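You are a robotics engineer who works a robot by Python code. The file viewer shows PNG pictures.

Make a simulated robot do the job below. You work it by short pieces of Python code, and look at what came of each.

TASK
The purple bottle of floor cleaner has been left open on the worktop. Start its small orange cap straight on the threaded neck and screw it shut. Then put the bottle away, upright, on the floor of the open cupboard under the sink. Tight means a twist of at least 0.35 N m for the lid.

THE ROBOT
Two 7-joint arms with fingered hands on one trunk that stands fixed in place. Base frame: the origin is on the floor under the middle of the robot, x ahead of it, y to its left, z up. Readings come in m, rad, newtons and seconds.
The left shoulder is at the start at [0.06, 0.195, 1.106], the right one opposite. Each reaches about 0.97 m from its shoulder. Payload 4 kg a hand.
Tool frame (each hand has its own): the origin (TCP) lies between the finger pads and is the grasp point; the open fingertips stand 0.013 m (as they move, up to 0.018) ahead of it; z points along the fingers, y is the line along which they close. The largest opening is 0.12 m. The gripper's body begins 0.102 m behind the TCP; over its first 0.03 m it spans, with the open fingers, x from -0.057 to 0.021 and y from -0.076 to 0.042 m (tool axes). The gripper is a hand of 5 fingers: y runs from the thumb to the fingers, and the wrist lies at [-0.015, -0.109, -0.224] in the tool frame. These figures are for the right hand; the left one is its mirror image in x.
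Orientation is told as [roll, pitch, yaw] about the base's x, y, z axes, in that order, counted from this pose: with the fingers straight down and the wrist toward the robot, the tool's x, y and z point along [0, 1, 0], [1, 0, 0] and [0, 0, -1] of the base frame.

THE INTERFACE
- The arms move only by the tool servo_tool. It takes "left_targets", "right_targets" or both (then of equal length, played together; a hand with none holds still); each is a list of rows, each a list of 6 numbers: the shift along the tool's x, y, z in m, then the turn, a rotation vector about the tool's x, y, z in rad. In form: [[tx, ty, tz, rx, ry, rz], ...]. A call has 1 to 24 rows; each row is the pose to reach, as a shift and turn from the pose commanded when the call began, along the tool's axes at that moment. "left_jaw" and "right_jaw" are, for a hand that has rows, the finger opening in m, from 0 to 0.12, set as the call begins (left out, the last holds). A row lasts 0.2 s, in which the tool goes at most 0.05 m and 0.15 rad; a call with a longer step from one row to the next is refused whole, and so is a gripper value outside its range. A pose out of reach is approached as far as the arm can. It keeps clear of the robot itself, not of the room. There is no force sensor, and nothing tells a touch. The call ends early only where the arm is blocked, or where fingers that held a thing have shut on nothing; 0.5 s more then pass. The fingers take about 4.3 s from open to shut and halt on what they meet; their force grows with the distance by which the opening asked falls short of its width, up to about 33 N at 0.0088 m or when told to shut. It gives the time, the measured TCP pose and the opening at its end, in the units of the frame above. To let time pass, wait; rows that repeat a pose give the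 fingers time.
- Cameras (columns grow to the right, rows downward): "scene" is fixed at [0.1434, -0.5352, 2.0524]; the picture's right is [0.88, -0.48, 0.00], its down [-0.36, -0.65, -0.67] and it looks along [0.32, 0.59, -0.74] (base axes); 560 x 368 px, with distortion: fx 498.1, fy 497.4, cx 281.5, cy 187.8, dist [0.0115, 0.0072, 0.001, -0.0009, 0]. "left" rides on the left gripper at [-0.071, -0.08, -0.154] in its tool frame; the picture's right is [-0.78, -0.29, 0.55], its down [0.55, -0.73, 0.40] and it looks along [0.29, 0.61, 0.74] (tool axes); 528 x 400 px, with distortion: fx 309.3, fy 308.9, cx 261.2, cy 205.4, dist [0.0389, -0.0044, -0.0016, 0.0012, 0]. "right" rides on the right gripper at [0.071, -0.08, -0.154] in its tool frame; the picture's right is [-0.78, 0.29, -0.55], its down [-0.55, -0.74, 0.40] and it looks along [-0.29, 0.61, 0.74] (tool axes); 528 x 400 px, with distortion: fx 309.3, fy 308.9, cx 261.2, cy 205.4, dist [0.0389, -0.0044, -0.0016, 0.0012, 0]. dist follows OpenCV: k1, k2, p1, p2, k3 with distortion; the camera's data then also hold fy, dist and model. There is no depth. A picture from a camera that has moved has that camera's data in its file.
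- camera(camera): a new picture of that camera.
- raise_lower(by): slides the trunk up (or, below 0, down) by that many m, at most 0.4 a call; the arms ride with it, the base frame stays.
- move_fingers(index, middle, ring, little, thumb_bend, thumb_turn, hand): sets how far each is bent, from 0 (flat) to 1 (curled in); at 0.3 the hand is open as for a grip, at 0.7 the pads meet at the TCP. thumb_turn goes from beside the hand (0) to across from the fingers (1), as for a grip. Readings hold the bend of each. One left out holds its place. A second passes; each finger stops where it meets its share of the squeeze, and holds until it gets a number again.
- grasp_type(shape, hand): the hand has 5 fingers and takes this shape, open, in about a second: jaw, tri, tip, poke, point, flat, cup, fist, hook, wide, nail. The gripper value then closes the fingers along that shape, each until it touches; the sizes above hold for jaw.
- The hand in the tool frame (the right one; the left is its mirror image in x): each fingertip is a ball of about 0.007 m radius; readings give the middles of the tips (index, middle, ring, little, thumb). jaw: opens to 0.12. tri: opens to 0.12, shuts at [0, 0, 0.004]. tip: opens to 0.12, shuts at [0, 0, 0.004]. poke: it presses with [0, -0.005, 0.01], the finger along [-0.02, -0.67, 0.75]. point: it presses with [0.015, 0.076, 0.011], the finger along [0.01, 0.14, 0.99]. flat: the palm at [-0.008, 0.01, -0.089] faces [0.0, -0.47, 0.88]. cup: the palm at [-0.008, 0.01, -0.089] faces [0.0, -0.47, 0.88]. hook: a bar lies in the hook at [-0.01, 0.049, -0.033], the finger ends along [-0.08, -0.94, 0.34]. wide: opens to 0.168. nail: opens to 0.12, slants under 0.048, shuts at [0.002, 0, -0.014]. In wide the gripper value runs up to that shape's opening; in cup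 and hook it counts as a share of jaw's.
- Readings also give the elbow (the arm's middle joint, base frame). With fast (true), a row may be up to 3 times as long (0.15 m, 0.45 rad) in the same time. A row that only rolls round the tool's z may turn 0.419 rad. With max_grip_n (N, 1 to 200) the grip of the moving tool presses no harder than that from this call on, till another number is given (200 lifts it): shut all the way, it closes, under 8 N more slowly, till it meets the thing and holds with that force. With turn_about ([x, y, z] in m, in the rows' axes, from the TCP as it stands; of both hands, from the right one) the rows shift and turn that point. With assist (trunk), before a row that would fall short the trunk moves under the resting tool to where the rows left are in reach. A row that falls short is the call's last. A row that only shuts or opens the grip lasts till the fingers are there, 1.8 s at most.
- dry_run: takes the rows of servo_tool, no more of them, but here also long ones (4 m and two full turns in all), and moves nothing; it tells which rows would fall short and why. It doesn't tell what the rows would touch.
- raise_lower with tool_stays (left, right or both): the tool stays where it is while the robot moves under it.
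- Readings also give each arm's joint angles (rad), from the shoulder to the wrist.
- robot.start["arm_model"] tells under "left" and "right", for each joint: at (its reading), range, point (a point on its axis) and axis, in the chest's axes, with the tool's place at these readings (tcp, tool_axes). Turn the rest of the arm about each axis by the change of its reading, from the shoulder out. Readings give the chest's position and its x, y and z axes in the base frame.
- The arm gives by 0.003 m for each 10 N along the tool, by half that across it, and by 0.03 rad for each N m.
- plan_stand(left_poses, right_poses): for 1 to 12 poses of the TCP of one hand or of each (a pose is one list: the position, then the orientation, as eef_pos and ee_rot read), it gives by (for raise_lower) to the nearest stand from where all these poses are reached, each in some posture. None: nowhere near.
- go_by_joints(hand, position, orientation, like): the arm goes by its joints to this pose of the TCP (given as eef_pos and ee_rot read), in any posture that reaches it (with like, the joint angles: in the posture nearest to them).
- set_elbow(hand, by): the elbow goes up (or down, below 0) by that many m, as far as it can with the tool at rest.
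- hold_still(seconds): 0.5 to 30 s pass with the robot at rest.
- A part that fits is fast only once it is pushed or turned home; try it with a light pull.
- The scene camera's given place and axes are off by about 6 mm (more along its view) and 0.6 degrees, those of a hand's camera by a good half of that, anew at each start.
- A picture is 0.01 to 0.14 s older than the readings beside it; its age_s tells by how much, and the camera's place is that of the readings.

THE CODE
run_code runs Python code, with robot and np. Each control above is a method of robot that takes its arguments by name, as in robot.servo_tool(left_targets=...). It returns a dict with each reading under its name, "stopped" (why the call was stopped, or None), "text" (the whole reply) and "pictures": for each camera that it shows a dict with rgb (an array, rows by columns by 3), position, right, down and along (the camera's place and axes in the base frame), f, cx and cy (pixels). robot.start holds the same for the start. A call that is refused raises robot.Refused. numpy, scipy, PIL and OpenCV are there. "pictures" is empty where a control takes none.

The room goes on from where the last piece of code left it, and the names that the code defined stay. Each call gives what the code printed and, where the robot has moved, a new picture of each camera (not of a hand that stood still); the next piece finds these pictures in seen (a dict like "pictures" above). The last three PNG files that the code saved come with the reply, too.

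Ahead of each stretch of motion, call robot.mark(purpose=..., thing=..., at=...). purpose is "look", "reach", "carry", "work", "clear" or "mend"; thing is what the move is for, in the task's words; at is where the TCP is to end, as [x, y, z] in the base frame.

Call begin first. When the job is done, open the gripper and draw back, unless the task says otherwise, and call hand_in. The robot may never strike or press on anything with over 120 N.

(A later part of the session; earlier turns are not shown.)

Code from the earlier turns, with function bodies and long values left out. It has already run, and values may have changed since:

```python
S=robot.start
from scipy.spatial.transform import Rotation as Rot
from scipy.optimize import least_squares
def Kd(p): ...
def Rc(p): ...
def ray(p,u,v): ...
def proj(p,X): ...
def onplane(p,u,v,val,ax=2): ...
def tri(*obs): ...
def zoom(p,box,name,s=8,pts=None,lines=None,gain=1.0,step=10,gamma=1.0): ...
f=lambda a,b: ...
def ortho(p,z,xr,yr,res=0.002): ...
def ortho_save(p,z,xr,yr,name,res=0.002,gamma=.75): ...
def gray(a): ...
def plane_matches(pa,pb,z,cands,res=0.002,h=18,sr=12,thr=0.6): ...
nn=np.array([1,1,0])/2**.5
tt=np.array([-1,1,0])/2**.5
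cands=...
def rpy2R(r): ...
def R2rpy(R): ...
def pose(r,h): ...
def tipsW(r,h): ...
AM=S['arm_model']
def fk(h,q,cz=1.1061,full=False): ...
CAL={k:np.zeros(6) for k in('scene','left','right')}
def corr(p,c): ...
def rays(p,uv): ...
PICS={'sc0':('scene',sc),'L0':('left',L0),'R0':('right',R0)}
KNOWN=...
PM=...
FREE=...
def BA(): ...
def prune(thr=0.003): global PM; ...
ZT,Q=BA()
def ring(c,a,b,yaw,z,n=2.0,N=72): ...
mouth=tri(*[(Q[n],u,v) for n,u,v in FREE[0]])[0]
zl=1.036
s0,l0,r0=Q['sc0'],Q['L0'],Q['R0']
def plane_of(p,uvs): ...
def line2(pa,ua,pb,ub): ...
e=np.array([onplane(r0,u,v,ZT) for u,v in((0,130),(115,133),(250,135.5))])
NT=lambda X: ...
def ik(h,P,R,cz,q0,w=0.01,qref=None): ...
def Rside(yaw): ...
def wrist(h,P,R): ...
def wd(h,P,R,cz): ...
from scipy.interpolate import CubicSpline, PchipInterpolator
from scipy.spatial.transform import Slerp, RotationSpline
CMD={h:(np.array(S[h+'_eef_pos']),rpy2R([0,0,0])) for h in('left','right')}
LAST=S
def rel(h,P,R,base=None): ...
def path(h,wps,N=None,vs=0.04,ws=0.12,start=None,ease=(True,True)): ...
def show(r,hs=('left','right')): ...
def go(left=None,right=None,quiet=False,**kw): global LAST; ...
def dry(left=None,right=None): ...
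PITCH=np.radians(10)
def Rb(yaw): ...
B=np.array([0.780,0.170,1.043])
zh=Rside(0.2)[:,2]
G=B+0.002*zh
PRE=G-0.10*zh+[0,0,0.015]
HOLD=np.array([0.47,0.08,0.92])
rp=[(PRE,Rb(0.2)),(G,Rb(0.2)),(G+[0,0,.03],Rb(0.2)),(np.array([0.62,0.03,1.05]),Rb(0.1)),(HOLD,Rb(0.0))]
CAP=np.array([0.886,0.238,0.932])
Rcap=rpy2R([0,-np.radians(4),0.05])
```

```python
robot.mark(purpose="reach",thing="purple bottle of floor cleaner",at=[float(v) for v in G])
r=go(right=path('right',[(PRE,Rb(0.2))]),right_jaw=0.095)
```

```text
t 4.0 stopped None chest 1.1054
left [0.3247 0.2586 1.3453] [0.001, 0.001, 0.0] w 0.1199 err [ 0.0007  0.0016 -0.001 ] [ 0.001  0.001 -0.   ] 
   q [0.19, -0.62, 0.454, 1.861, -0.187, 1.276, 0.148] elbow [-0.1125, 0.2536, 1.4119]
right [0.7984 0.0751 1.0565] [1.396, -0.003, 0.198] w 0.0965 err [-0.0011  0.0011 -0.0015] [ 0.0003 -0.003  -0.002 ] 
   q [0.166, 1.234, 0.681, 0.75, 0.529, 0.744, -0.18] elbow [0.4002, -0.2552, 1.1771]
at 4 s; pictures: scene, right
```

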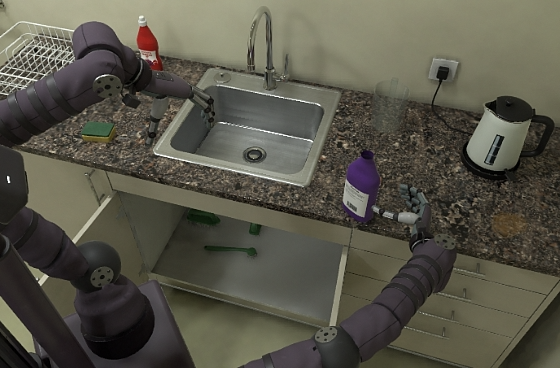

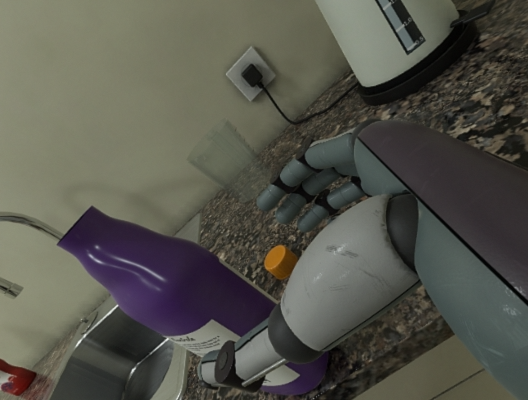

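```python
PICS['R1']=('right',seen['right']); PICS['sc1']=('scene',seen['scene']); RD={'R1':LAST}
def cam(k,p=None): return corr(seen[k] if p is None else p,CAL[k])
r1=cam('right'); s1=cam('scene')
def model(p,c=mouth,yaw=0.2,cap=(0.886,0.238)):
    Ls=[proj(p,ring(c,0.027,0.05,yaw,z,2.8)) for z in (ZT,0.9363,1.037,1.07)]+[proj(p,ring(c,0.0165,0.0165,0,c[2]))]
    return Ls+[proj(p,ring(cap,0.0195,0.0195,0,z)) for z in (ZT,ZT+0.025)]
zoom(r1,(40,180,350,400),'z1.png',5,lines=model(r1),gamma=.7,step=20)
zoom(s1,(320,135,450,255),'z2.png',9,lines=model(s1),pts=proj(s1,tipsW(LAST,'right')),gamma=.7)
zoom(s1,(120,180,360,350),'z3.png',6,gamma=.6,step=20)
print(LAST['right_fingertips'])
```

```text
[[0.0063, 0.0547, 0.0048], [-0.0109, 0.0555, 0.005], [-0.0283, 0.055, 0.0001], [-0.0417, 0.058, -0.0151], [0.0002, -0.0552, 0.0035]]
at 4 s; pictures: z1.png, z2.png, z3.png
```

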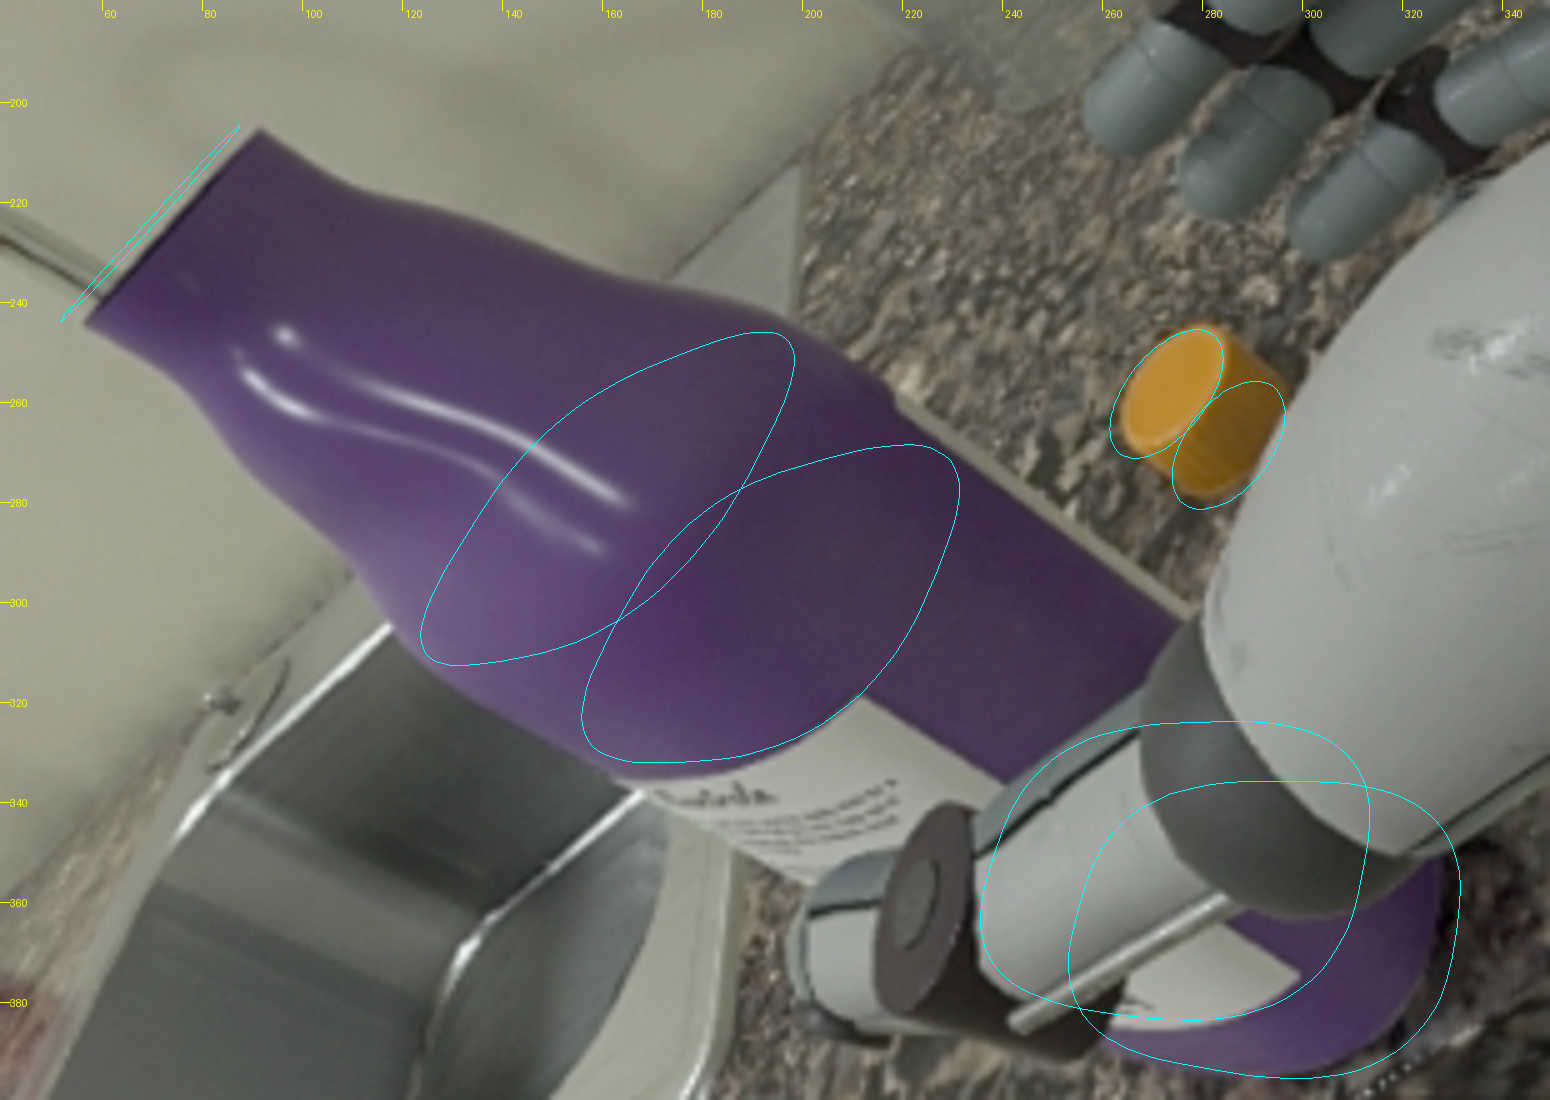

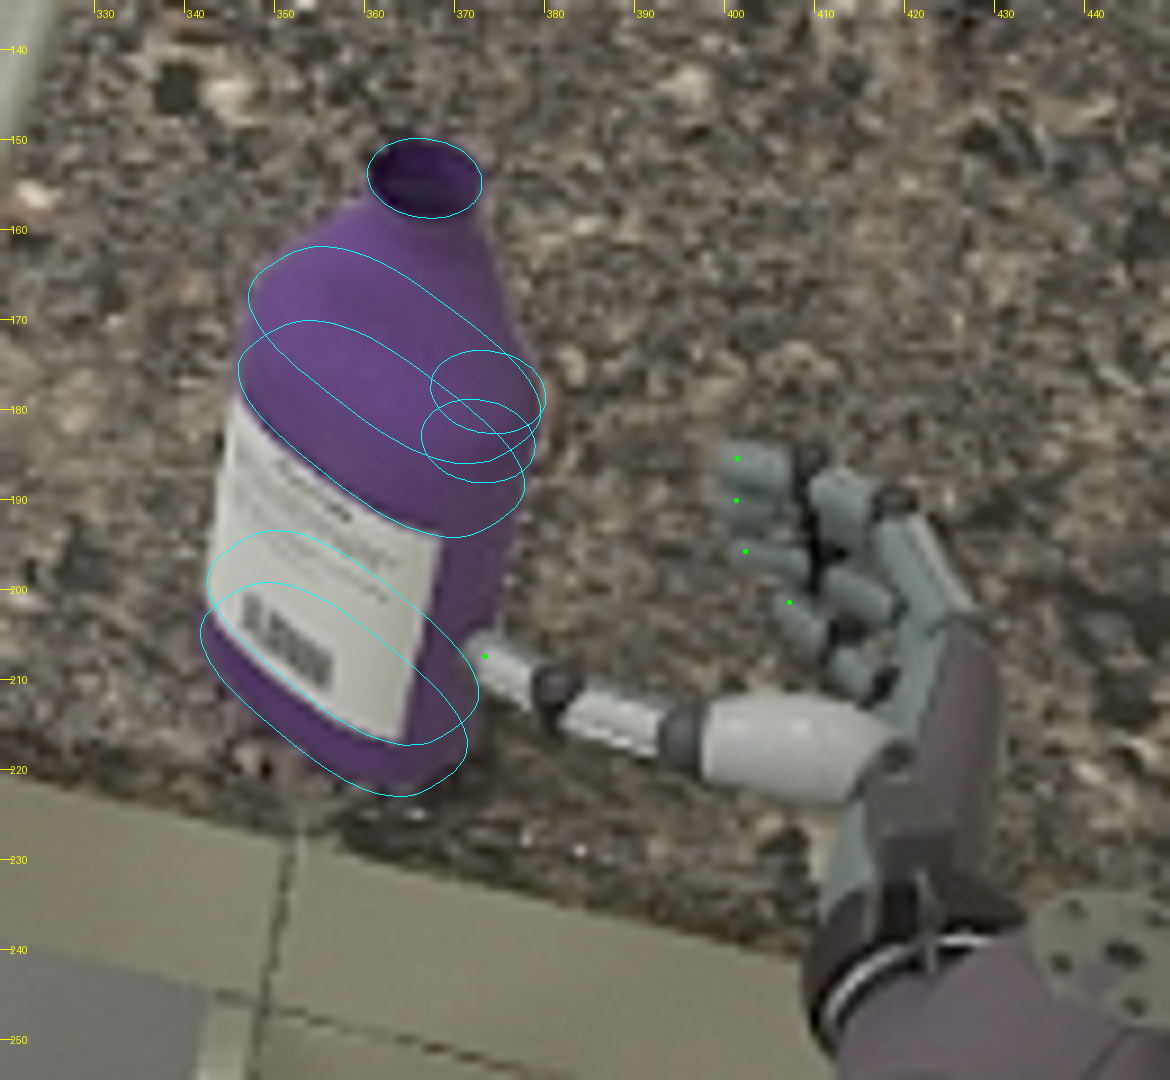

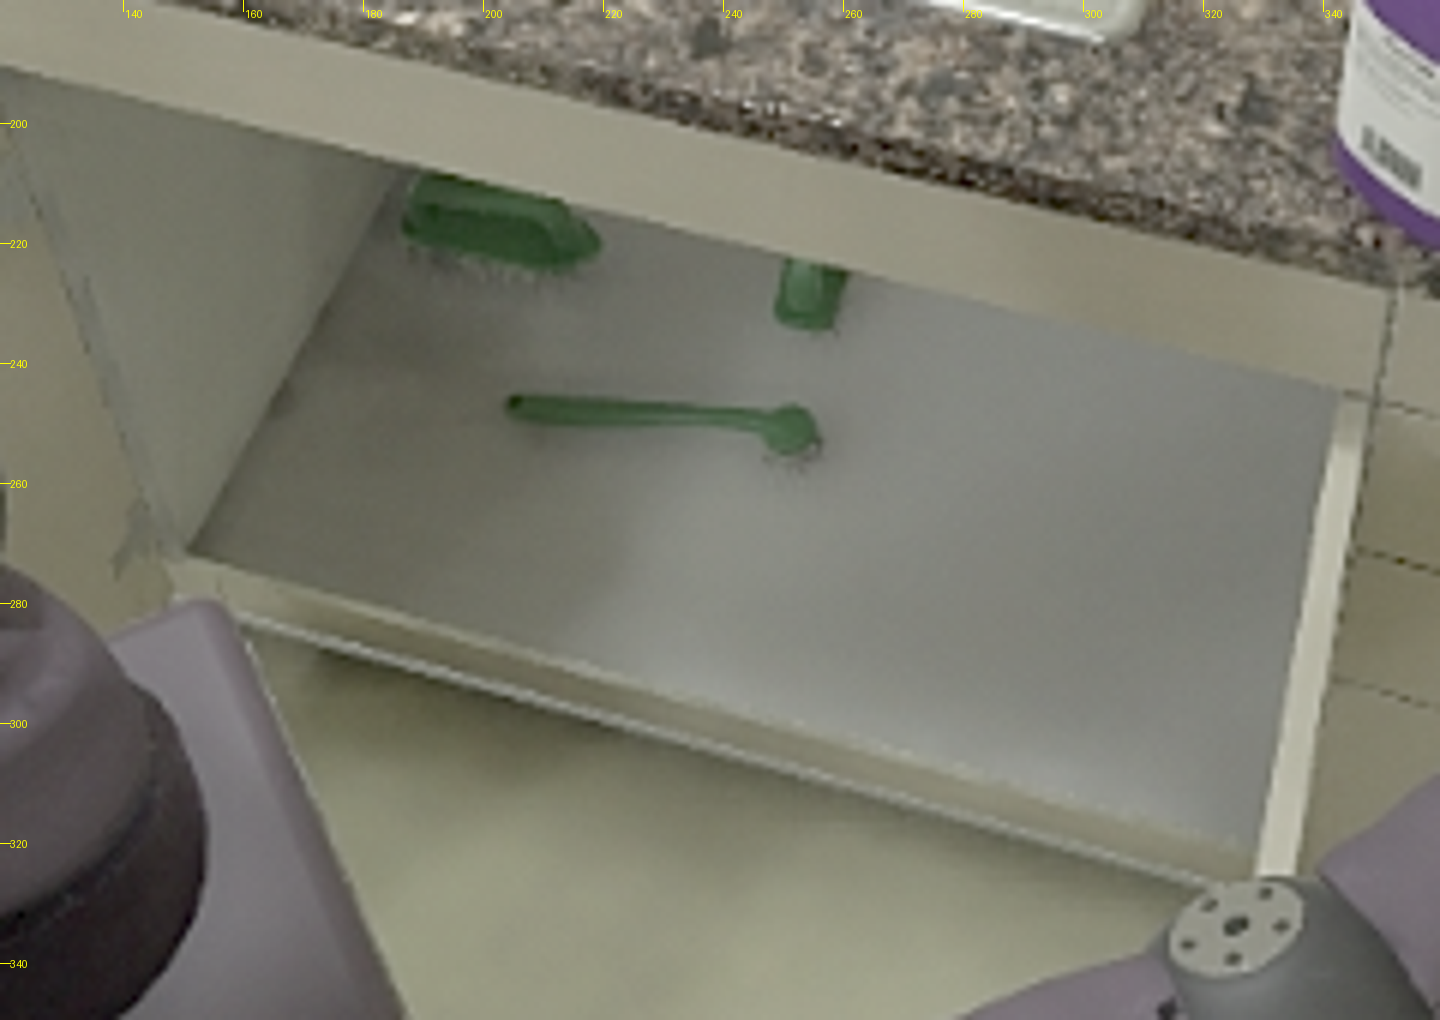

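```python
FREE[0].append(('R1',74.2,224.7)); FREE[3].append(('R1',211.5,318.8))
FREE+= [[('R1',299.5,374.5),('R0',112.3,121.4),('sc1',364,216.8)],[('R1',274.3,257.3),('L0',287.7,121.9)]]
m=plane_matches(s1,r1,ZT,cands,thr=0.8,sr=6); print(len(m))
PM.append(('sc1','R1',np.array([a[0] for a in m]),np.array([a[1] for a in m])))
KNOWN.append(('sc1',tipsW(LAST,'right')[[0,2,3,4]],[(401.3,185.6),(402.2,196),(407.3,202.2),(373.2,207)],0.6))
ZT,Q=BA(); prune(0.004); ZT,Q=BA()
FP=[tri(*[(Q[n],u,v) for n,u,v in ob]) for ob in FREE]
for a in FP: print(a)
mouth=FP[0][0]; d=FP[1][0]+FP[2][0]-FP[3][0]-FP[5][0]; print('yaw',np.arctan2(d[1],d[0])-np.pi/2)
c=FP[6][0]
zoom(Q['R1'],(250,230,310,290),'z1.png',14,lines=[proj(Q['R1'],ring(c,0.019,0.019,0,z)) for z in (ZT,c[2])],gamma=.7)
```

```text
33
cost 51.1441059371852 416 z 0.9103651396123689 +- 0.0009515337123693832
scene [ 0.0019  0.0062 -0.0063 -0.0096 -0.004  -0.0069] [0.0017 0.0015 0.002  0.0012 0.0013 0.001 ]
left [0.0031 0.0018 0.0054 0.0006 0.0092 0.0061] [0.0006 0.0006 0.0013 0.0014 0.0014 0.0013]
right [ 0.0004  0.0023 -0.0021 -0.0043  0.0004 -0.0006] [0.0006 0.0005 0.0008 0.0011 0.0012 0.0011]
sc0 L0 46 46
sc0 R0 48 48
L0 R0 21 21
sc1 R1 32 33
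cost 37.77320115252853 414 z 0.9102992589910441 +- 0.0009520345186304622
scene [ 0.0018  0.0062 -0.0065 -0.0096 -0.004  -0.0069] [0.0017 0.0015 0.002  0.0012 0.0013 0.001 ]
left [0.0031 0.0018 0.0054 0.0006 0.0092 0.0061] [0.0006 0.0006 0.0013 0.0014 0.0014 0.0013]
right [ 0.0004  0.0023 -0.0021 -0.0043  0.0005 -0.0007] [0.0006 0.0005 0.0008 0.0011 0.0012 0.001 ]
(array([0.7807, 0.1705, 1.1429]), [0.0006, 0.0005, 0.0004])
(array([0.7504, 0.2074, 1.038 ]), [0.0002, 0.0002])
(array([0.7502, 0.2077, 0.9378]), [0.0006, 0.0006])
(array([0.7704, 0.1243, 1.0377]), [0.0001, 0.0003, 0.0003])
(array([0.6301, 0.6422, 0.2028]), [0.0001, 0.0001])
(array([0.77 , 0.124, 0.939]), [0.0002, 0.0003, 0.0002])
(array([0.8888, 0.2381, 0.9332]), [0.0005, 0.0005])
yaw 0.2343171022528594
at 4 s; pictures: z1.png
```

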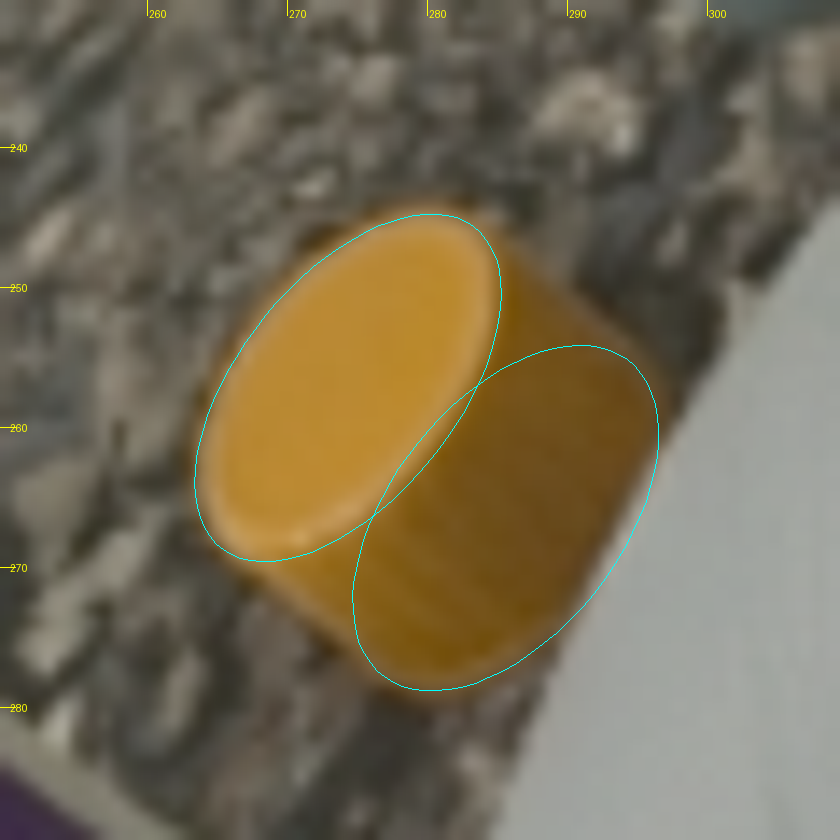

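```python
YB=0.23; zh=Rside(YB)[:,2]
G=np.array([0.7810,0.1700,1.043])+0.002*zh
robot.mark(purpose="reach",thing="purple bottle of floor cleaner",at=[float(v) for v in G])
r=go(right=path('right',[(G,Rb(YB))],vs=0.025),right_jaw=0.078)
pre_pic=r['pictures'].get('right'); pre_r=r
r=go(right=[CMD['right']]*2,right_jaw=0.0)
print(r['right_fingertips'],r['right_bend'])
```

```text
t 5.8 stopped None chest 1.1054
left [0.3247 0.2589 1.3452] [0.001, 0.001, 0.0] w 0.1199 err [ 0.0007  0.0019 -0.0011] [ 0.001  0.001 -0.   ] 
   q [0.19, -0.62, 0.454, 1.861, -0.187, 1.276, 0.148] elbow [-0.1125, 0.2536, 1.4119]
right [0.7804 0.172  1.0419] [1.396, -0.002, 0.225] w 0.0775 err [-0.0001  0.0001 -0.0011] [ 0.0002 -0.002  -0.005 ] 
   q [0.042, 1.306, 0.691, 0.752, 0.532, 0.625, -0.194] elbow [0.4089, -0.2083, 1.1686]
t 7.6 stopped None chest 1.1054
left [0.3248 0.259  1.3452] [0.001, 0.001, 0.0] w 0.1199 err [ 0.0008  0.002  -0.0011] [ 0.001  0.001 -0.   ] 
   q [0.19, -0.62, 0.454, 1.861, -0.187, 1.276, 0.148] elbow [-0.1125, 0.2536, 1.4119]
right [0.7803 0.172  1.042 ] [1.394, -0.006, 0.227] w 0.0506 err [-0.0002  0.0001 -0.001 ] [-0.0008 -0.0064 -0.003 ] 
   q [0.044, 1.306, 0.693, 0.75, 0.534, 0.627, -0.199] elbow [0.4089, -0.2083, 1.1686]
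[[0.0063, 0.0332, 0.0048], [-0.0112, 0.0338, 0.005], [-0.0279, 0.0347, 0.0001], [-0.0423, 0.0327, -0.015], [0.0007, -0.0349, 0.0044]] [0.52, 0.52, 0.52, 0.56, 0.53, 1.0]
at 8 s; pictures: scene, right
```

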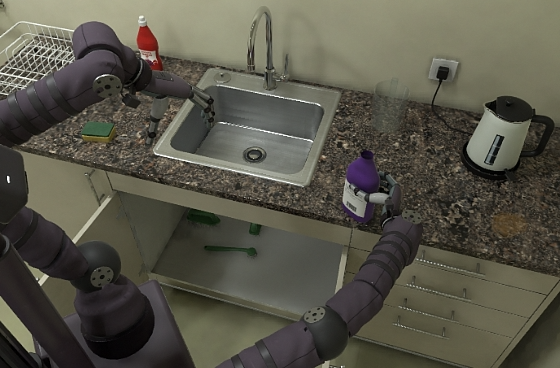

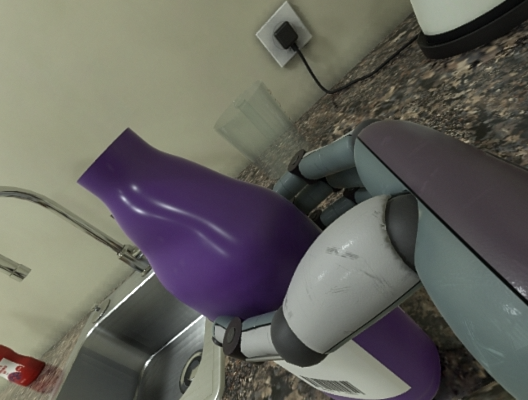

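```python
g_pic=seen['right']; g_r=LAST
robot.mark(purpose="carry",thing="purple bottle of floor cleaner",at=[float(v) for v in HOLD])
r=go(right=path('right',[(G+[0,0,0.03],Rb(YB))],N=4))
print(r['right_fingertips'])
p2=robot.camera(camera='right')['pictures']['right']
a=cam('right',g_pic)
zoom(a,(60,110,460,400),'z1.png',3,lines=model(a,mouth,YB,(0.8885,0.238)),gamma=.7,step=20)
zoom(p2,(60,110,460,400),'z2.png',3,lines=model(a,mouth,YB,(0.8885,0.238)),gamma=.7,step=20)
```

```text
t 9.4 stopped None chest 1.1049
left [0.3249 0.2591 1.3451] [0.001, 0.001, 0.0] w 0.1199 err [ 0.0009  0.0021 -0.0012] [ 0.001  0.001 -0.   ] 
   q [0.188, -0.621, 0.454, 1.861, -0.187, 1.276, 0.148] elbow [-0.1124, 0.2525, 1.4077]
right [0.7807 0.1732 1.0722] [1.396, 0.0, 0.226] w 0.0502 err [ 0.0002  0.0013 -0.0008] [-0.0003 -0.0001 -0.004 ] 
   q [0.023, 1.257, 0.674, 0.759, 0.529, 0.627, -0.138] elbow [0.4044, -0.2075, 1.1886]
[[0.0063, 0.0332, 0.0048], [-0.0112, 0.0338, 0.005], [-0.0269, 0.0342, -0.0006], [-0.0421, 0.0315, -0.0147], [0.0004, -0.0349, 0.0039]]
at 9 s; pictures: scene, right, z1.png, z2.png
```

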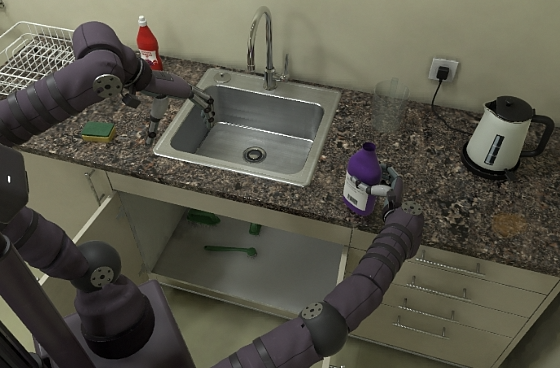

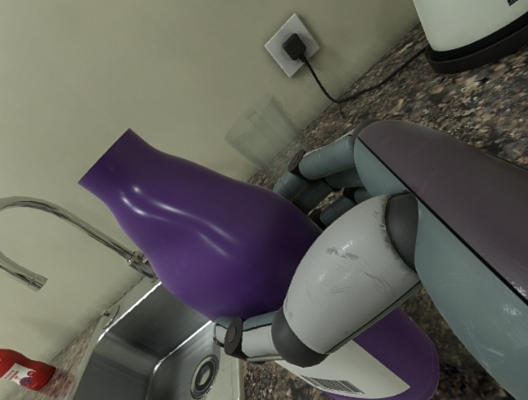

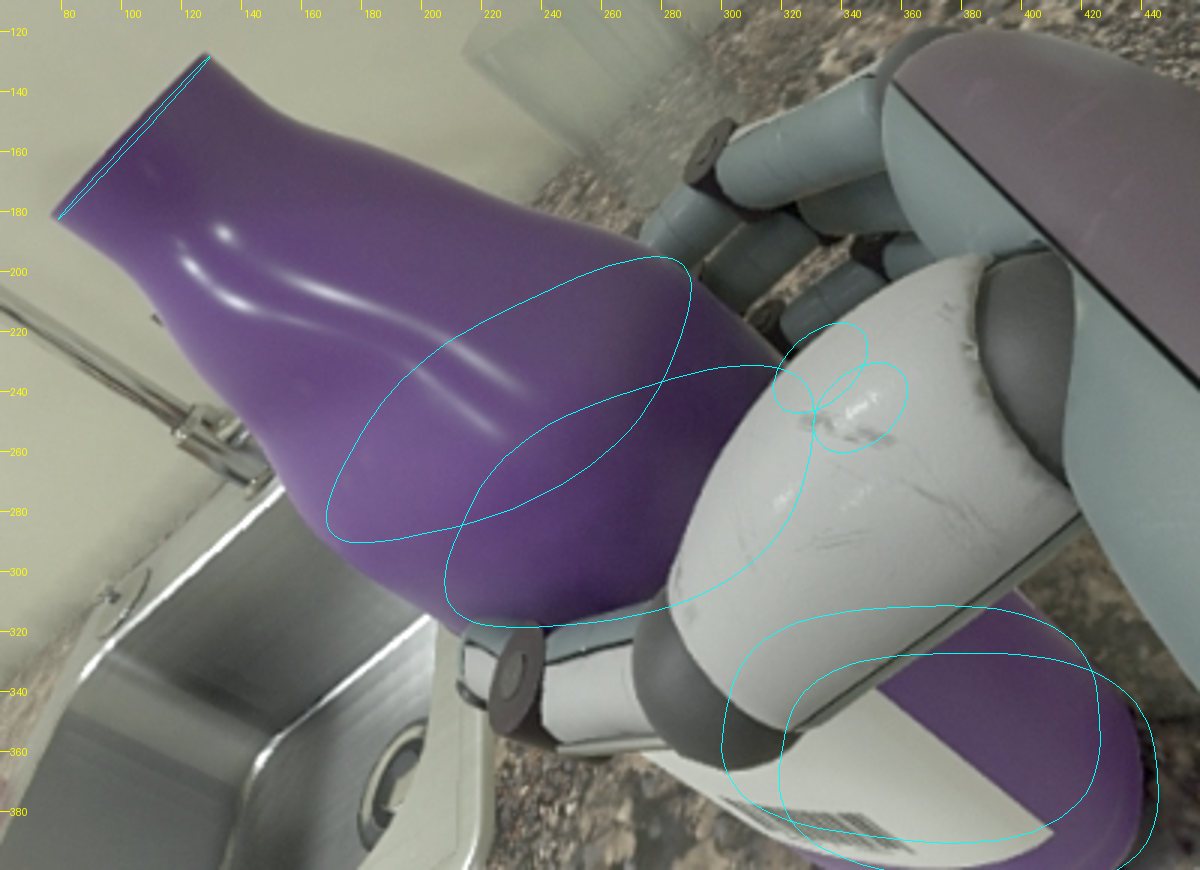

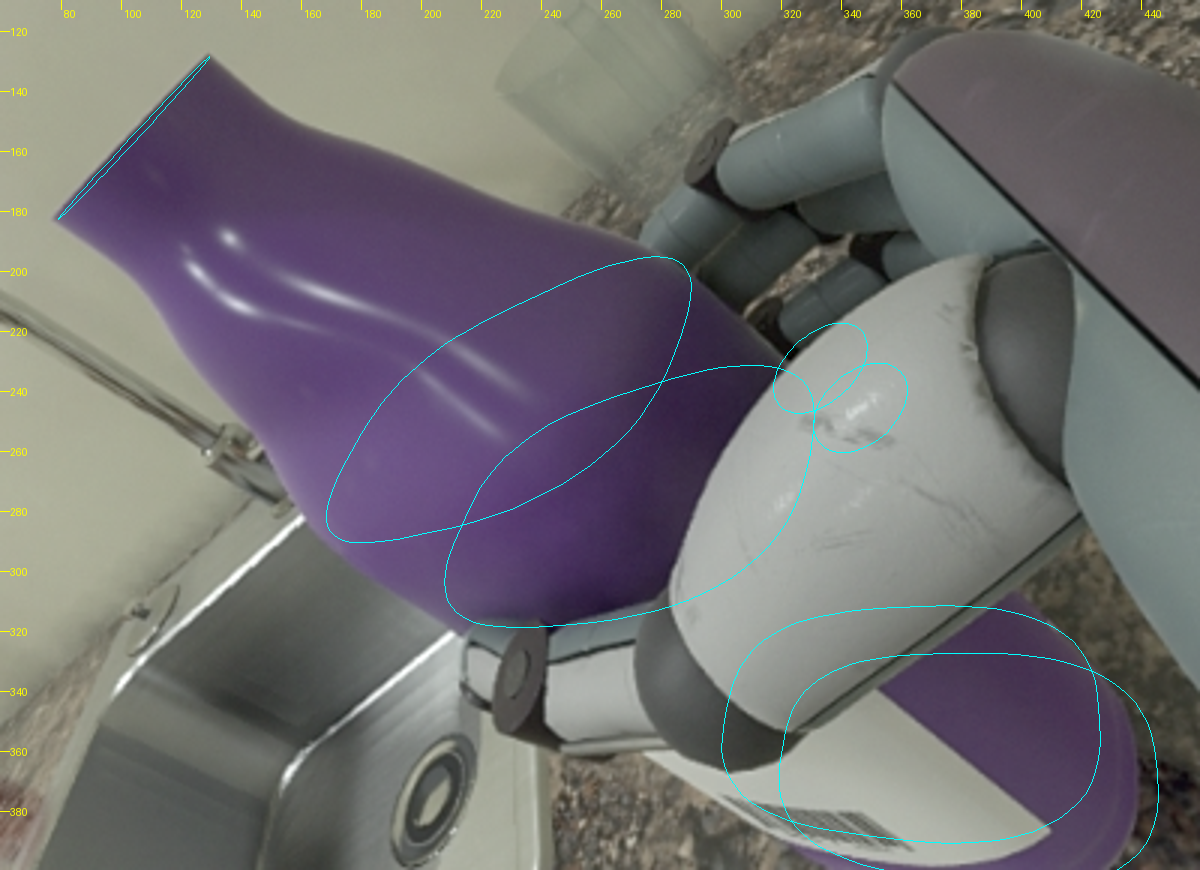

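```python
CAP=np.array([0.8885,0.2355,0.9295]); TILT=np.radians(4)
Rcap=rpy2R([0,-TILT,0.05])
def Rl(yaw): return rpy2R([0,-TILT,yaw])
for H,yb in(([0.47,0.08,0.92],0.0),([0.45,0.15,0.92],0.0),([0.42,0.15,0.90],0.0),([0.50,0.15,0.92],0.0)):
    H=np.array(H)
    for y0 in(1.5,2.1,2.7):
        lp=[CMD['left'],(CAP+[-.03,0,.08],Rcap),(CAP,Rcap),(H+[0,0,.16],Rl(y0))]+[(H+[0,0,.115],Rl(y0-0.3*i)) for i in range(20)]
        r=robot.dry_run(left_targets=[rel('left',*x) for x in lp],right_targets=[rel('right',H,Rb(yb))]*24)
        print(H,y0,r['text'].split('\n')[0][:260])
print(r.keys())
```

```text
[0.47 0.08 0.92] 1.5 every row is in reach
[0.47 0.08 0.92] 2.1 left hand would fall short: row 19, 20, 21, 22, 23, 24 (row 19: joint 1 at its end (1 is at the shoulder); short by 0.001 m and 0.14 rad; another posture of the arm reaches the last pose; with assist the robot looks for a place from which the rows are in reach
[0.47 0.08 0.92] 2.7 every row is in reach
[0.45 0.15 0.92] 1.5 left hand would fall short: row 9, 10, 11, 12, 13, 14, 15, 16, 17, 18, 19, 20, 21 (row 9: the arm would meet the robot's body; short by 0.0 m and 0.14 rad; another posture of the arm reaches the last pose; with assist the robot looks for a place from which the
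[0.45 0.15 0.92] 2.1 left hand would fall short: row 11, 12, 13, 14, 15, 16, 17, 18, 19, 20, 21, 22, 23 (row 11: the arm would meet the robot's body; short by 0.0 m and 0.14 rad; another posture of the arm reaches the last pose; with assist the robot looks for a place from which t
[0.45 0.15 0.92] 2.7 left hand would fall short: row 13, 14, 15, 16, 17, 18, 19, 20, 21, 22, 23, 24 (row 13: the arm would meet the robot's body; short by 0.0 m and 0.14 rad; another posture of the arm reaches the last pose; with assist the robot looks for a place from which the r
[0.42 0.15 0.9 ] 1.5 left hand would fall short: row 8, 9, 10, 11, 12, 13, 14, 15, 16, 17, 18, 19, 21 (row 8: the arm would meet the robot's body; short by 0.0 m and 0.244 rad; another posture of the arm reaches the last pose; with assist the robot looks for a place from which the
[0.42 0.15 0.9 ] 2.1 left hand would fall short: row 10, 11, 12, 13, 14, 15, 16, 17, 18, 19, 20, 21, 23 (row 10: the arm would meet the robot's body; short by 0.0 m and 0.244 rad; another posture of the arm reaches the last pose; with assist the robot looks for a place from which 
[0.42 0.15 0.9 ] 2.7 left hand would fall short: row 12, 13, 14, 15, 16, 17, 18, 19, 20, 21, 22, 23 (row 12: the arm would meet the robot's body; short by 0.0 m and 0.244 rad; another posture of the arm reaches the last pose; with assist the robot looks for a place from which the 
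[0.5  0.15 0.92] 1.5 every row is in reach
[0.5  0.15 0.92] 2.1 every row is in reach
[0.5  0.15 0.92] 2.7 every row is in reach
dict_keys(['stopped', 'text', 'every row is in reach', 'left fingertips at the last pose, as now bent (base frame)', 'right fingertips at the last pose, as now bent (base frame)', 'pictures'])
at 9 s; pictures: scene
```

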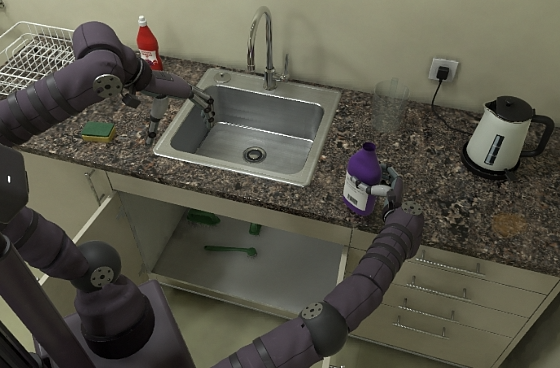

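```python
for H,yb in(([0.50,0.12,0.92],0.0),([0.52,0.12,0.92],0.0),([0.50,0.15,0.92],0.0)):
    H=np.array(H)
    for y0 in(2.0,2.6,3.0):
        lp=[CMD['left'],(CAP+[-.03,0,.08],Rcap),(CAP,Rcap),(H+[0,0,.16],Rl(y0))]+[(H+[0,0,.115],Rl(y0-0.38*i)) for i in range(20)]
        r=robot.dry_run(left_targets=[rel('left',*x) for x in lp],right_targets=[rel('right',H,Rb(yb))]*24)
        print(H,y0,r['text'].split('\n')[0][:200])
```

```text
[0.5  0.12 0.92] 2.0 every row is in reach
[0.5  0.12 0.92] 2.6 every row is in reach
[0.5  0.12 0.92] 3.0 left hand would fall short: row 22, 23, 24 (row 22: the arm would meet the other arm; short by 0.001 m and 2.112 rad; another posture of the arm reaches the last pose; with assist the robot looks for 
[0.52 0.12 0.92] 2.0 every row is in reach
[0.52 0.12 0.92] 2.6 every row is in reach
[0.52 0.12 0.92] 3.0 left hand would fall short: row 4, 22, 23, 24 (row 4: joint 6, 7 at its end (1 is at the shoulder); short by 0.013 m and 0.087 rad; another posture of the arm reaches the last pose; with assist the ro
[0.5  0.15 0.92] 2.0 every row is in reach
[0.5  0.15 0.92] 2.6 every row is in reach
[0.5  0.15 0.92] 3.0 left hand would fall short: row 22, 23, 24 (row 22: the arm would meet the other arm; short by 0.0 m and 2.042 rad; another posture of the arm reaches the last pose; with assist the robot looks for a
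at 9 s; pictures: scene
```

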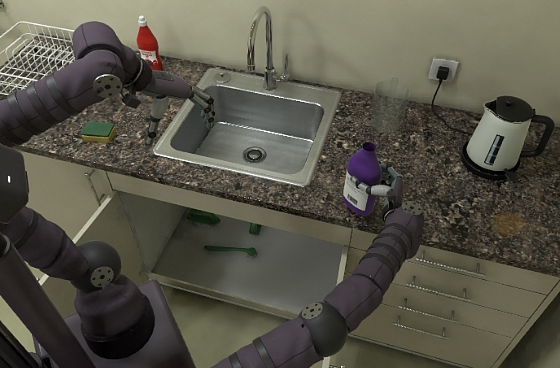

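```python
HOLD=np.array([0.50,0.12,0.92])
rp=path('right',[([0.63,0.10,1.055],Rb(0.12)),(HOLD,Rb(0.0))],N=14)
PRECAP=CAP+[-0.012,0,0.055]
lp=path('left',[([0.68,0.28,1.18],rpy2R([0,-TILT/2,0.03])),(PRECAP,Rcap)],N=19)
lp=[CMD['left']]*4+lp; rp=rp+[rp[-1]]*9
mind=[]
for (pl_,Rl_),(pr_,Rr_) in zip(lp,rp):
    A=pl_+np.array([[-.071,-.08,-.154],[0,0.06,0],[0,-.06,0],[0,0,-.1]])@Rl_.T
    Bp=np.array([pr_+[0,0,z] for z in(0,.05,.1)])
    mind.append(np.linalg.norm(A[:,None]-Bp[None],axis=2).min())
print(np.array(mind).round(2))
assert min(mind)>0.12
robot.mark(purpose="reach",thing="small orange cap",at=[float(v) for v in CAP])
r=robot.grasp_type(shape='tri',hand='left'); print(r['left_fingertips'],r['right_width'])
r=go(left=lp,right=rp,left_jaw=0.062)
print(r['left_fingertips'])
```

```text
[0.43 0.42 0.4  0.38 0.36 0.32 0.28 0.26 0.24 0.25 0.25 0.25 0.25 0.25 0.25 0.26 0.26 0.27 0.28 0.3  0.31 0.31 0.31]
[[-0.0089, 0.0671, 0.0053], [0.0091, 0.0667, 0.0049], [0.0232, -0.0106, -0.0618], [0.0379, -0.012, -0.067], [-0.0001, -0.0671, 0.0008]] 0.0502
t 16.2 stopped None chest 1.1043
left [0.8757 0.2357 0.984 ] [0.002, -0.069, 0.051] w 0.0629 err [-0.0008  0.0002 -0.0005] [0.002  0.0009 0.0011] 
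   q [0.119, 1.052, 0.396, 0.888, -1.073, 0.691, 0.548] elbow [0.3832, 0.2647, 1.2319]
right [0.4997 0.1202 0.9209] [1.393, 0.005, -0.004] w 0.0498 err [-0.0003  0.0002  0.0009] [-0.0033  0.005  -0.004 ] 
   q [1.073, 1.754, 1.272, 2.168, 0.485, -0.394, -1.063] elbow [0.2559, -0.4388, 0.9363]
[[-0.0085, 0.0377, 0.0037], [0.0088, 0.0376, 0.0039], [0.0248, -0.0091, -0.0648], [0.0375, -0.01, -0.0734], [-0.0002, -0.0379, 0.0039]]
at 16 s; pictures: scene, right, left
```

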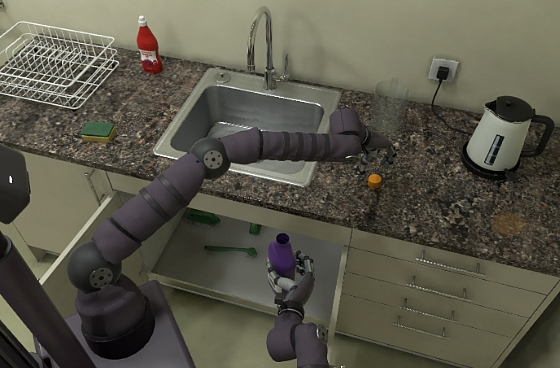

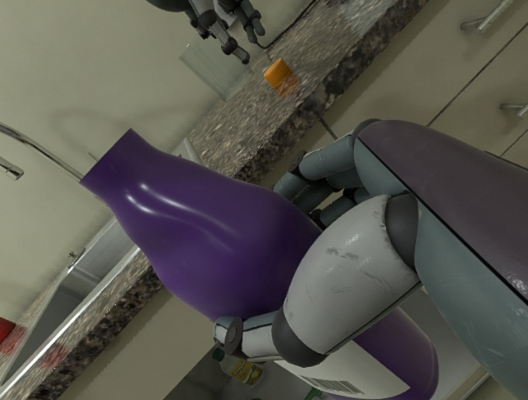

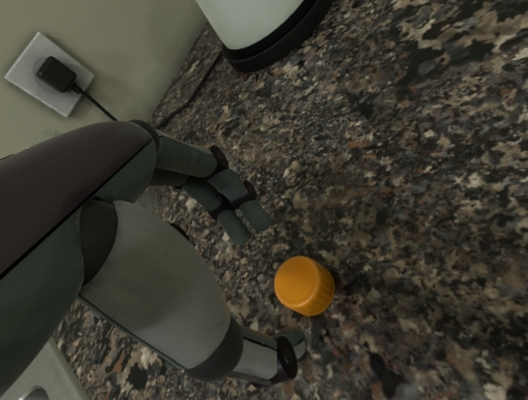

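```python
PICS['L2']=('left',seen['left']); PICS['R2']=('right',seen['right']); PICS['sc2']=('scene',seen['scene'])
l2,r2,s2=cam('left'),cam('right'),cam('scene')
def omask(p):
    a=p['rgb'].astype(float); R_,G_,B_=a[...,0],a[...,1],a[...,2]
    m=((R_-B_>45)&(R_>G_*1.2)&(G_>B_*1.6)).astype(np.uint8); return m
def capcontour(p,near,rad=70):
    m=cv2.morphologyEx(omask(p),cv2.MORPH_OPEN,np.ones((2,2),np.uint8))
    m=omask(p); n,lab,st,ce=cv2.connectedComponentsWithStats(m,connectivity=4)
    u=proj(p,near)[0]; k=[i for i in range(1,n) if np.linalg.norm(ce[i]-u)<rad]
    i=max(k,key=lambda i:st[i,4]); return (lab==i)
for n,p in(('L2',l2),('R2',r2),('sc2',s2)):
    m=capcontour(p,[0.8885,0.238,0.922]); print(n,np.argwhere(m).mean(0)[::-1],proj(p,[0.8885,0.238,0.922]))
cc=[c_ for c_ in cands if np.hypot(c_[0]-.8885,c_[1]-.238)>0.07]
m=plane_matches(s2,l2,ZT,cc,thr=0.8,sr=6); print(len(m))
PM.append(('sc2','L2',np.array([a[0] for a in m]),np.array([a[1] for a in m])))
for i,(p,box,s) in enumerate(((l2,(215,190,350,380),7),(r2,(215,20,315,110),10),(s2,(345,135,405,200),14)))):
    zoom(p,box,f'z{i+1}.png',s,lines=[proj(p,ring((0.8885,0.238),0.0192,0.0192,0,z)) for z in (ZT,ZT+0.024)],pts=proj(p,tipsW(LAST,'left')),gamma=.6)
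```

```text
Traceback (most recent call last):
  File "code19", line 17
    for i,(p,box,s) in enumerate(((l2,(215,190,350,380),7),(r2,(215,20,315,110),10),(s2,(345,135,405,200),14)))):
                                                                                                               ^
SyntaxError: unmatched ')'
at 16 s; pictures: none, as the robot has not moved
```

```python
PICS['L2']=('left',seen['left']); PICS['R2']=('right',seen['right']); PICS['sc2']=('scene',seen['scene'])
l2,r2,s2=cam('left'),cam('right'),cam('scene')
cc=[c_ for c_ in cands if np.hypot(c_[0]-.8885,c_[1]-.238)>0.07]
m=plane_matches(s2,l2,ZT,cc,thr=0.8,sr=6); print(len(m))
PM.append(('sc2','L2',np.array([a[0] for a in m]),np.array([a[1] for a in m])))
for i,(p,box,s) in enumerate([(l2,(215,190,350,380),7),(r2,(215,20,315,110),10),(s2,(345,135,405,200),14)]):
    zoom(p,box,f'z{i+1}.png',s,lines=[proj(p,ring((0.8885,0.238),0.0192,0.0192,0,z)) for z in (ZT,ZT+0.024)],pts=proj(p,tipsW(LAST,'left')),gamma=.6)
```

```text
25
at 16 s; pictures: z1.png, z2.png, z3.png
```

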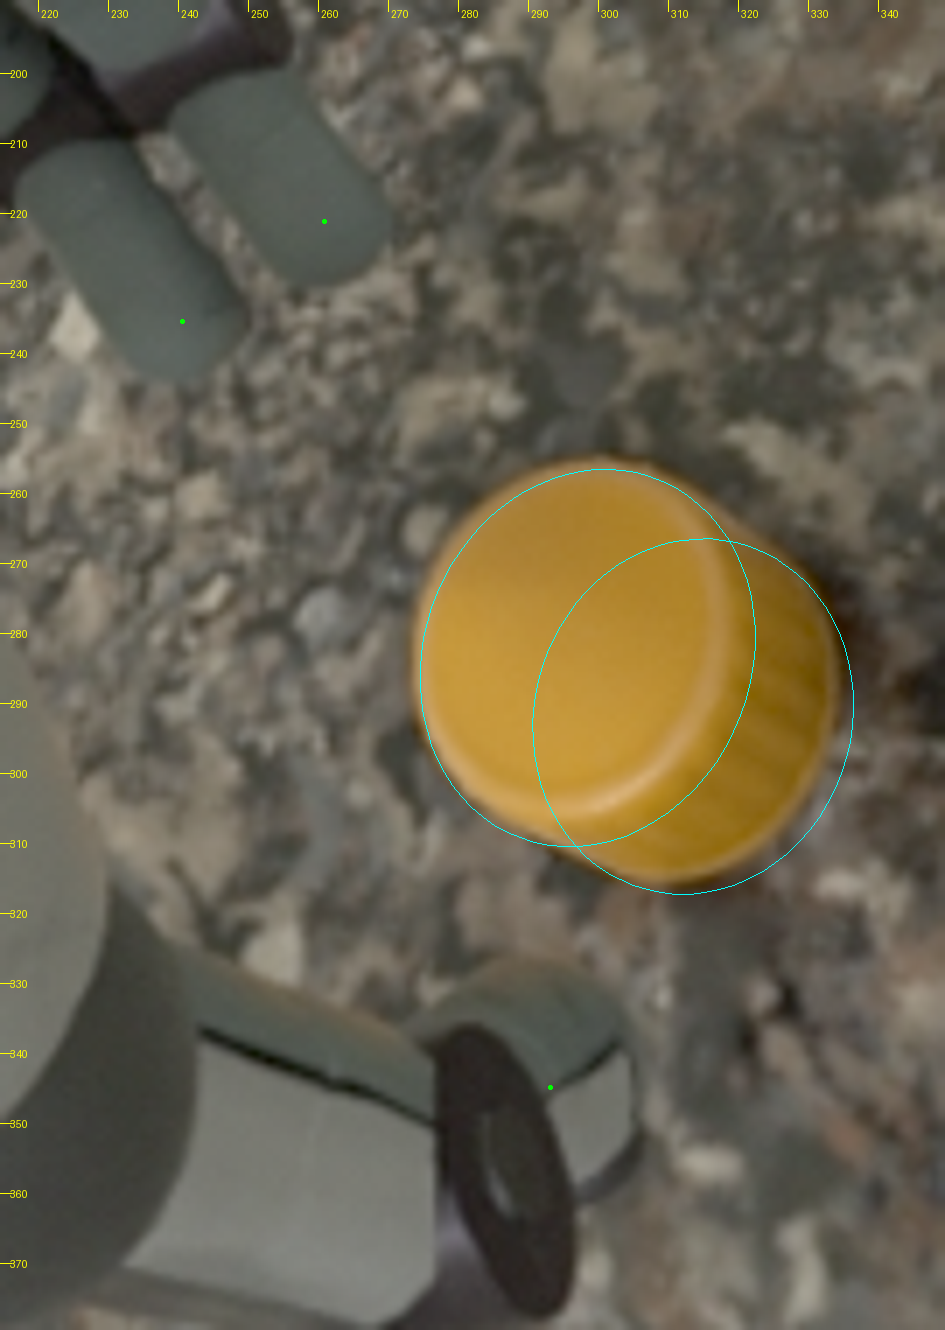

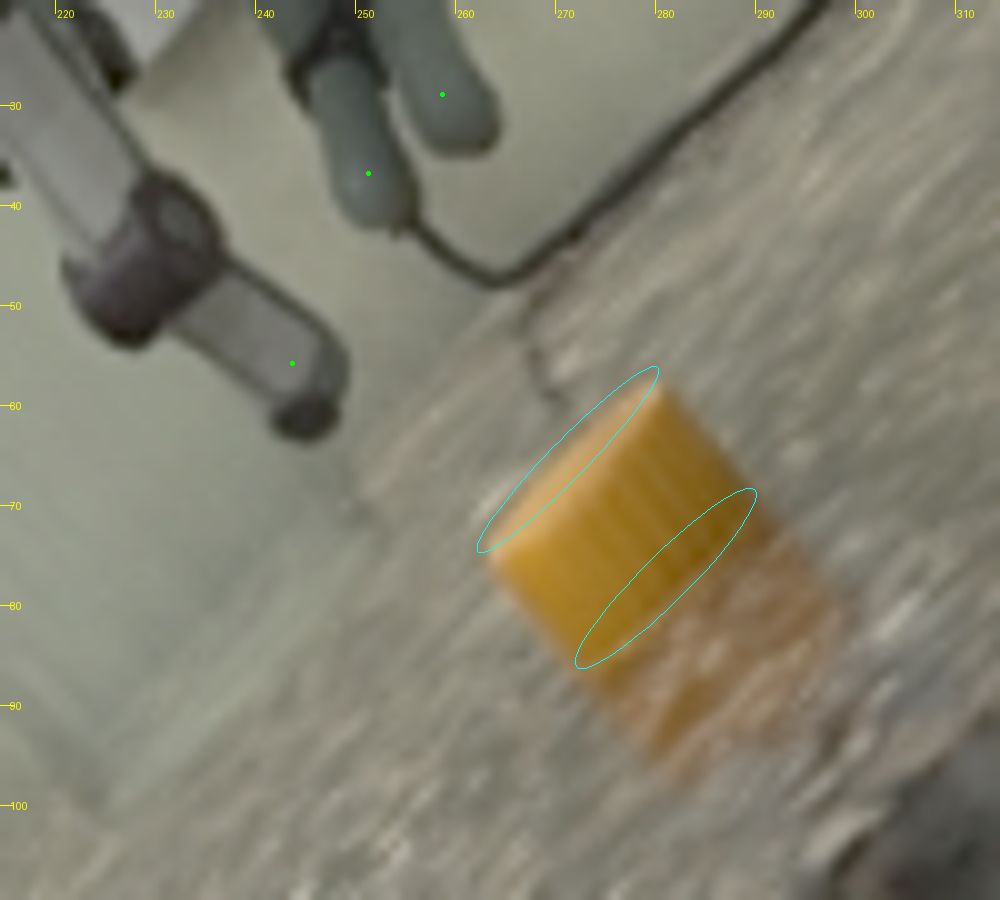

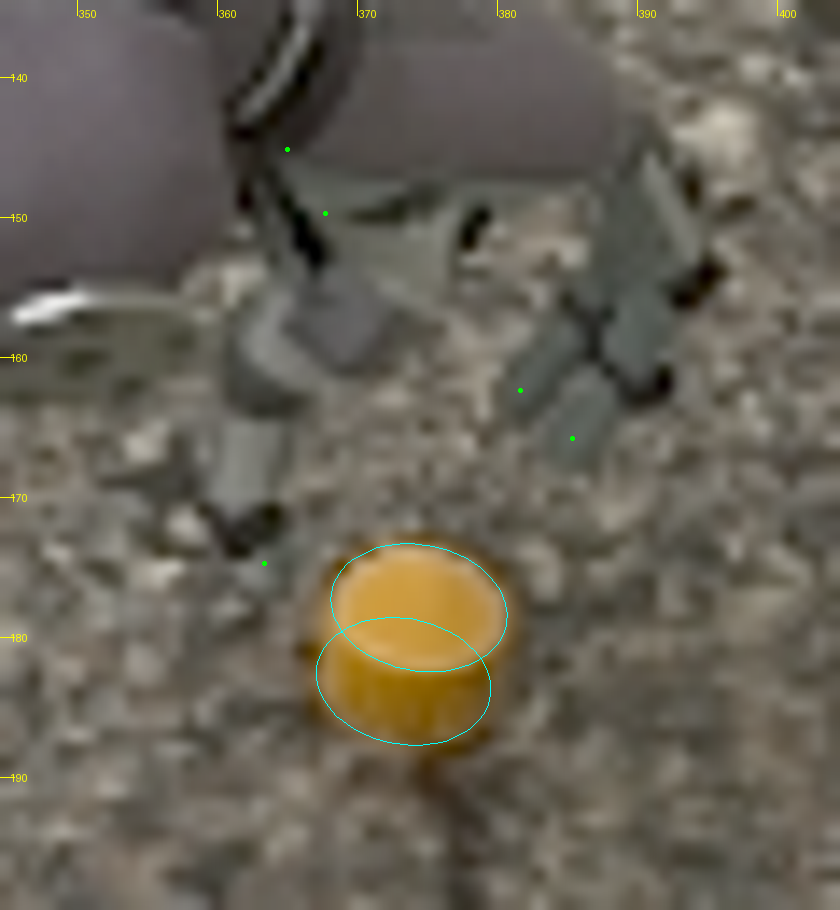

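```python
FREE[6]+=[('L2',296.2,281.3),('sc2',374.4,177.8),('R2',272,66.5)]
tw=tipsW(LAST,'left')
KNOWN+=[('R2',tw[:2],[(260,30.5),(252,38)],0.7),('L2',tw[:2],[(260.6,220.7),(240,234.7)],1.0),('sc2',tw[:2],[(381.7,162.3),(385.2,166)],0.6)]
ZT,Q=BA(); prune(0.003); ZT,Q=BA()
FP=[tri(*[(Q[n],u,v) for n,u,v in ob]) for ob in FREE]; print(FP[0],FP[6])
for n in('L2','R2'): print(n,Q[n]['position']-cam(PICS[n][0],PICS[n][1])['position'],Rot.from_matrix(Rc(Q[n])@Rc(cam(PICS[n][0],PICS[n][1])).T).as_rotvec())
```

```text
cost 80.90958027715888 500 z 0.910063558254988 +- 0.0007301960840541109
scene [ 0.001   0.0074 -0.0083 -0.0084 -0.0035 -0.0079] [0.0014 0.0014 0.0017 0.001  0.001  0.0009]
left [0.0038 0.0018 0.004  0.0003 0.0079 0.0062] [0.0004 0.0004 0.0009 0.0012 0.0011 0.0012]
right [ 0.0001  0.0021 -0.0019 -0.003   0.0004 -0.0011] [0.0005 0.0005 0.0008 0.001  0.0011 0.001 ]
sc0 L0 46 46
sc0 R0 48 48
L0 R0 21 21
sc1 R1 30 32
sc2 L2 25 25
cost 72.08199479861533 496 z 0.9099697062227688 +- 0.0007353856510875131
scene [ 0.0009  0.0078 -0.0082 -0.0082 -0.0034 -0.008 ] [0.0014 0.0014 0.0017 0.001  0.001  0.0009]
left [0.0038 0.0018 0.0041 0.0002 0.0077 0.0062] [0.0004 0.0004 0.0009 0.0012 0.0011 0.0012]
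right [-0.      0.0022 -0.002  -0.0029  0.0006 -0.0009] [0.0005 0.0005 0.0008 0.001  0.0011 0.001 ]
(array([0.7811, 0.1709, 1.1433]), [0.0006, 0.0005, 0.0004]) (array([0.8895, 0.2387, 0.9336]), [0.0007, 0.0005, 0.0005, 0.0008, 0.0004])
L2 [-0.0002 -0.0001 -0.    ] [ 0.      0.0003 -0.0008]
R2 [-0.      0.      0.0002] [ 0.0003 -0.0006  0.0001]
at 16 s; pictures: none, as the robot has not moved
```

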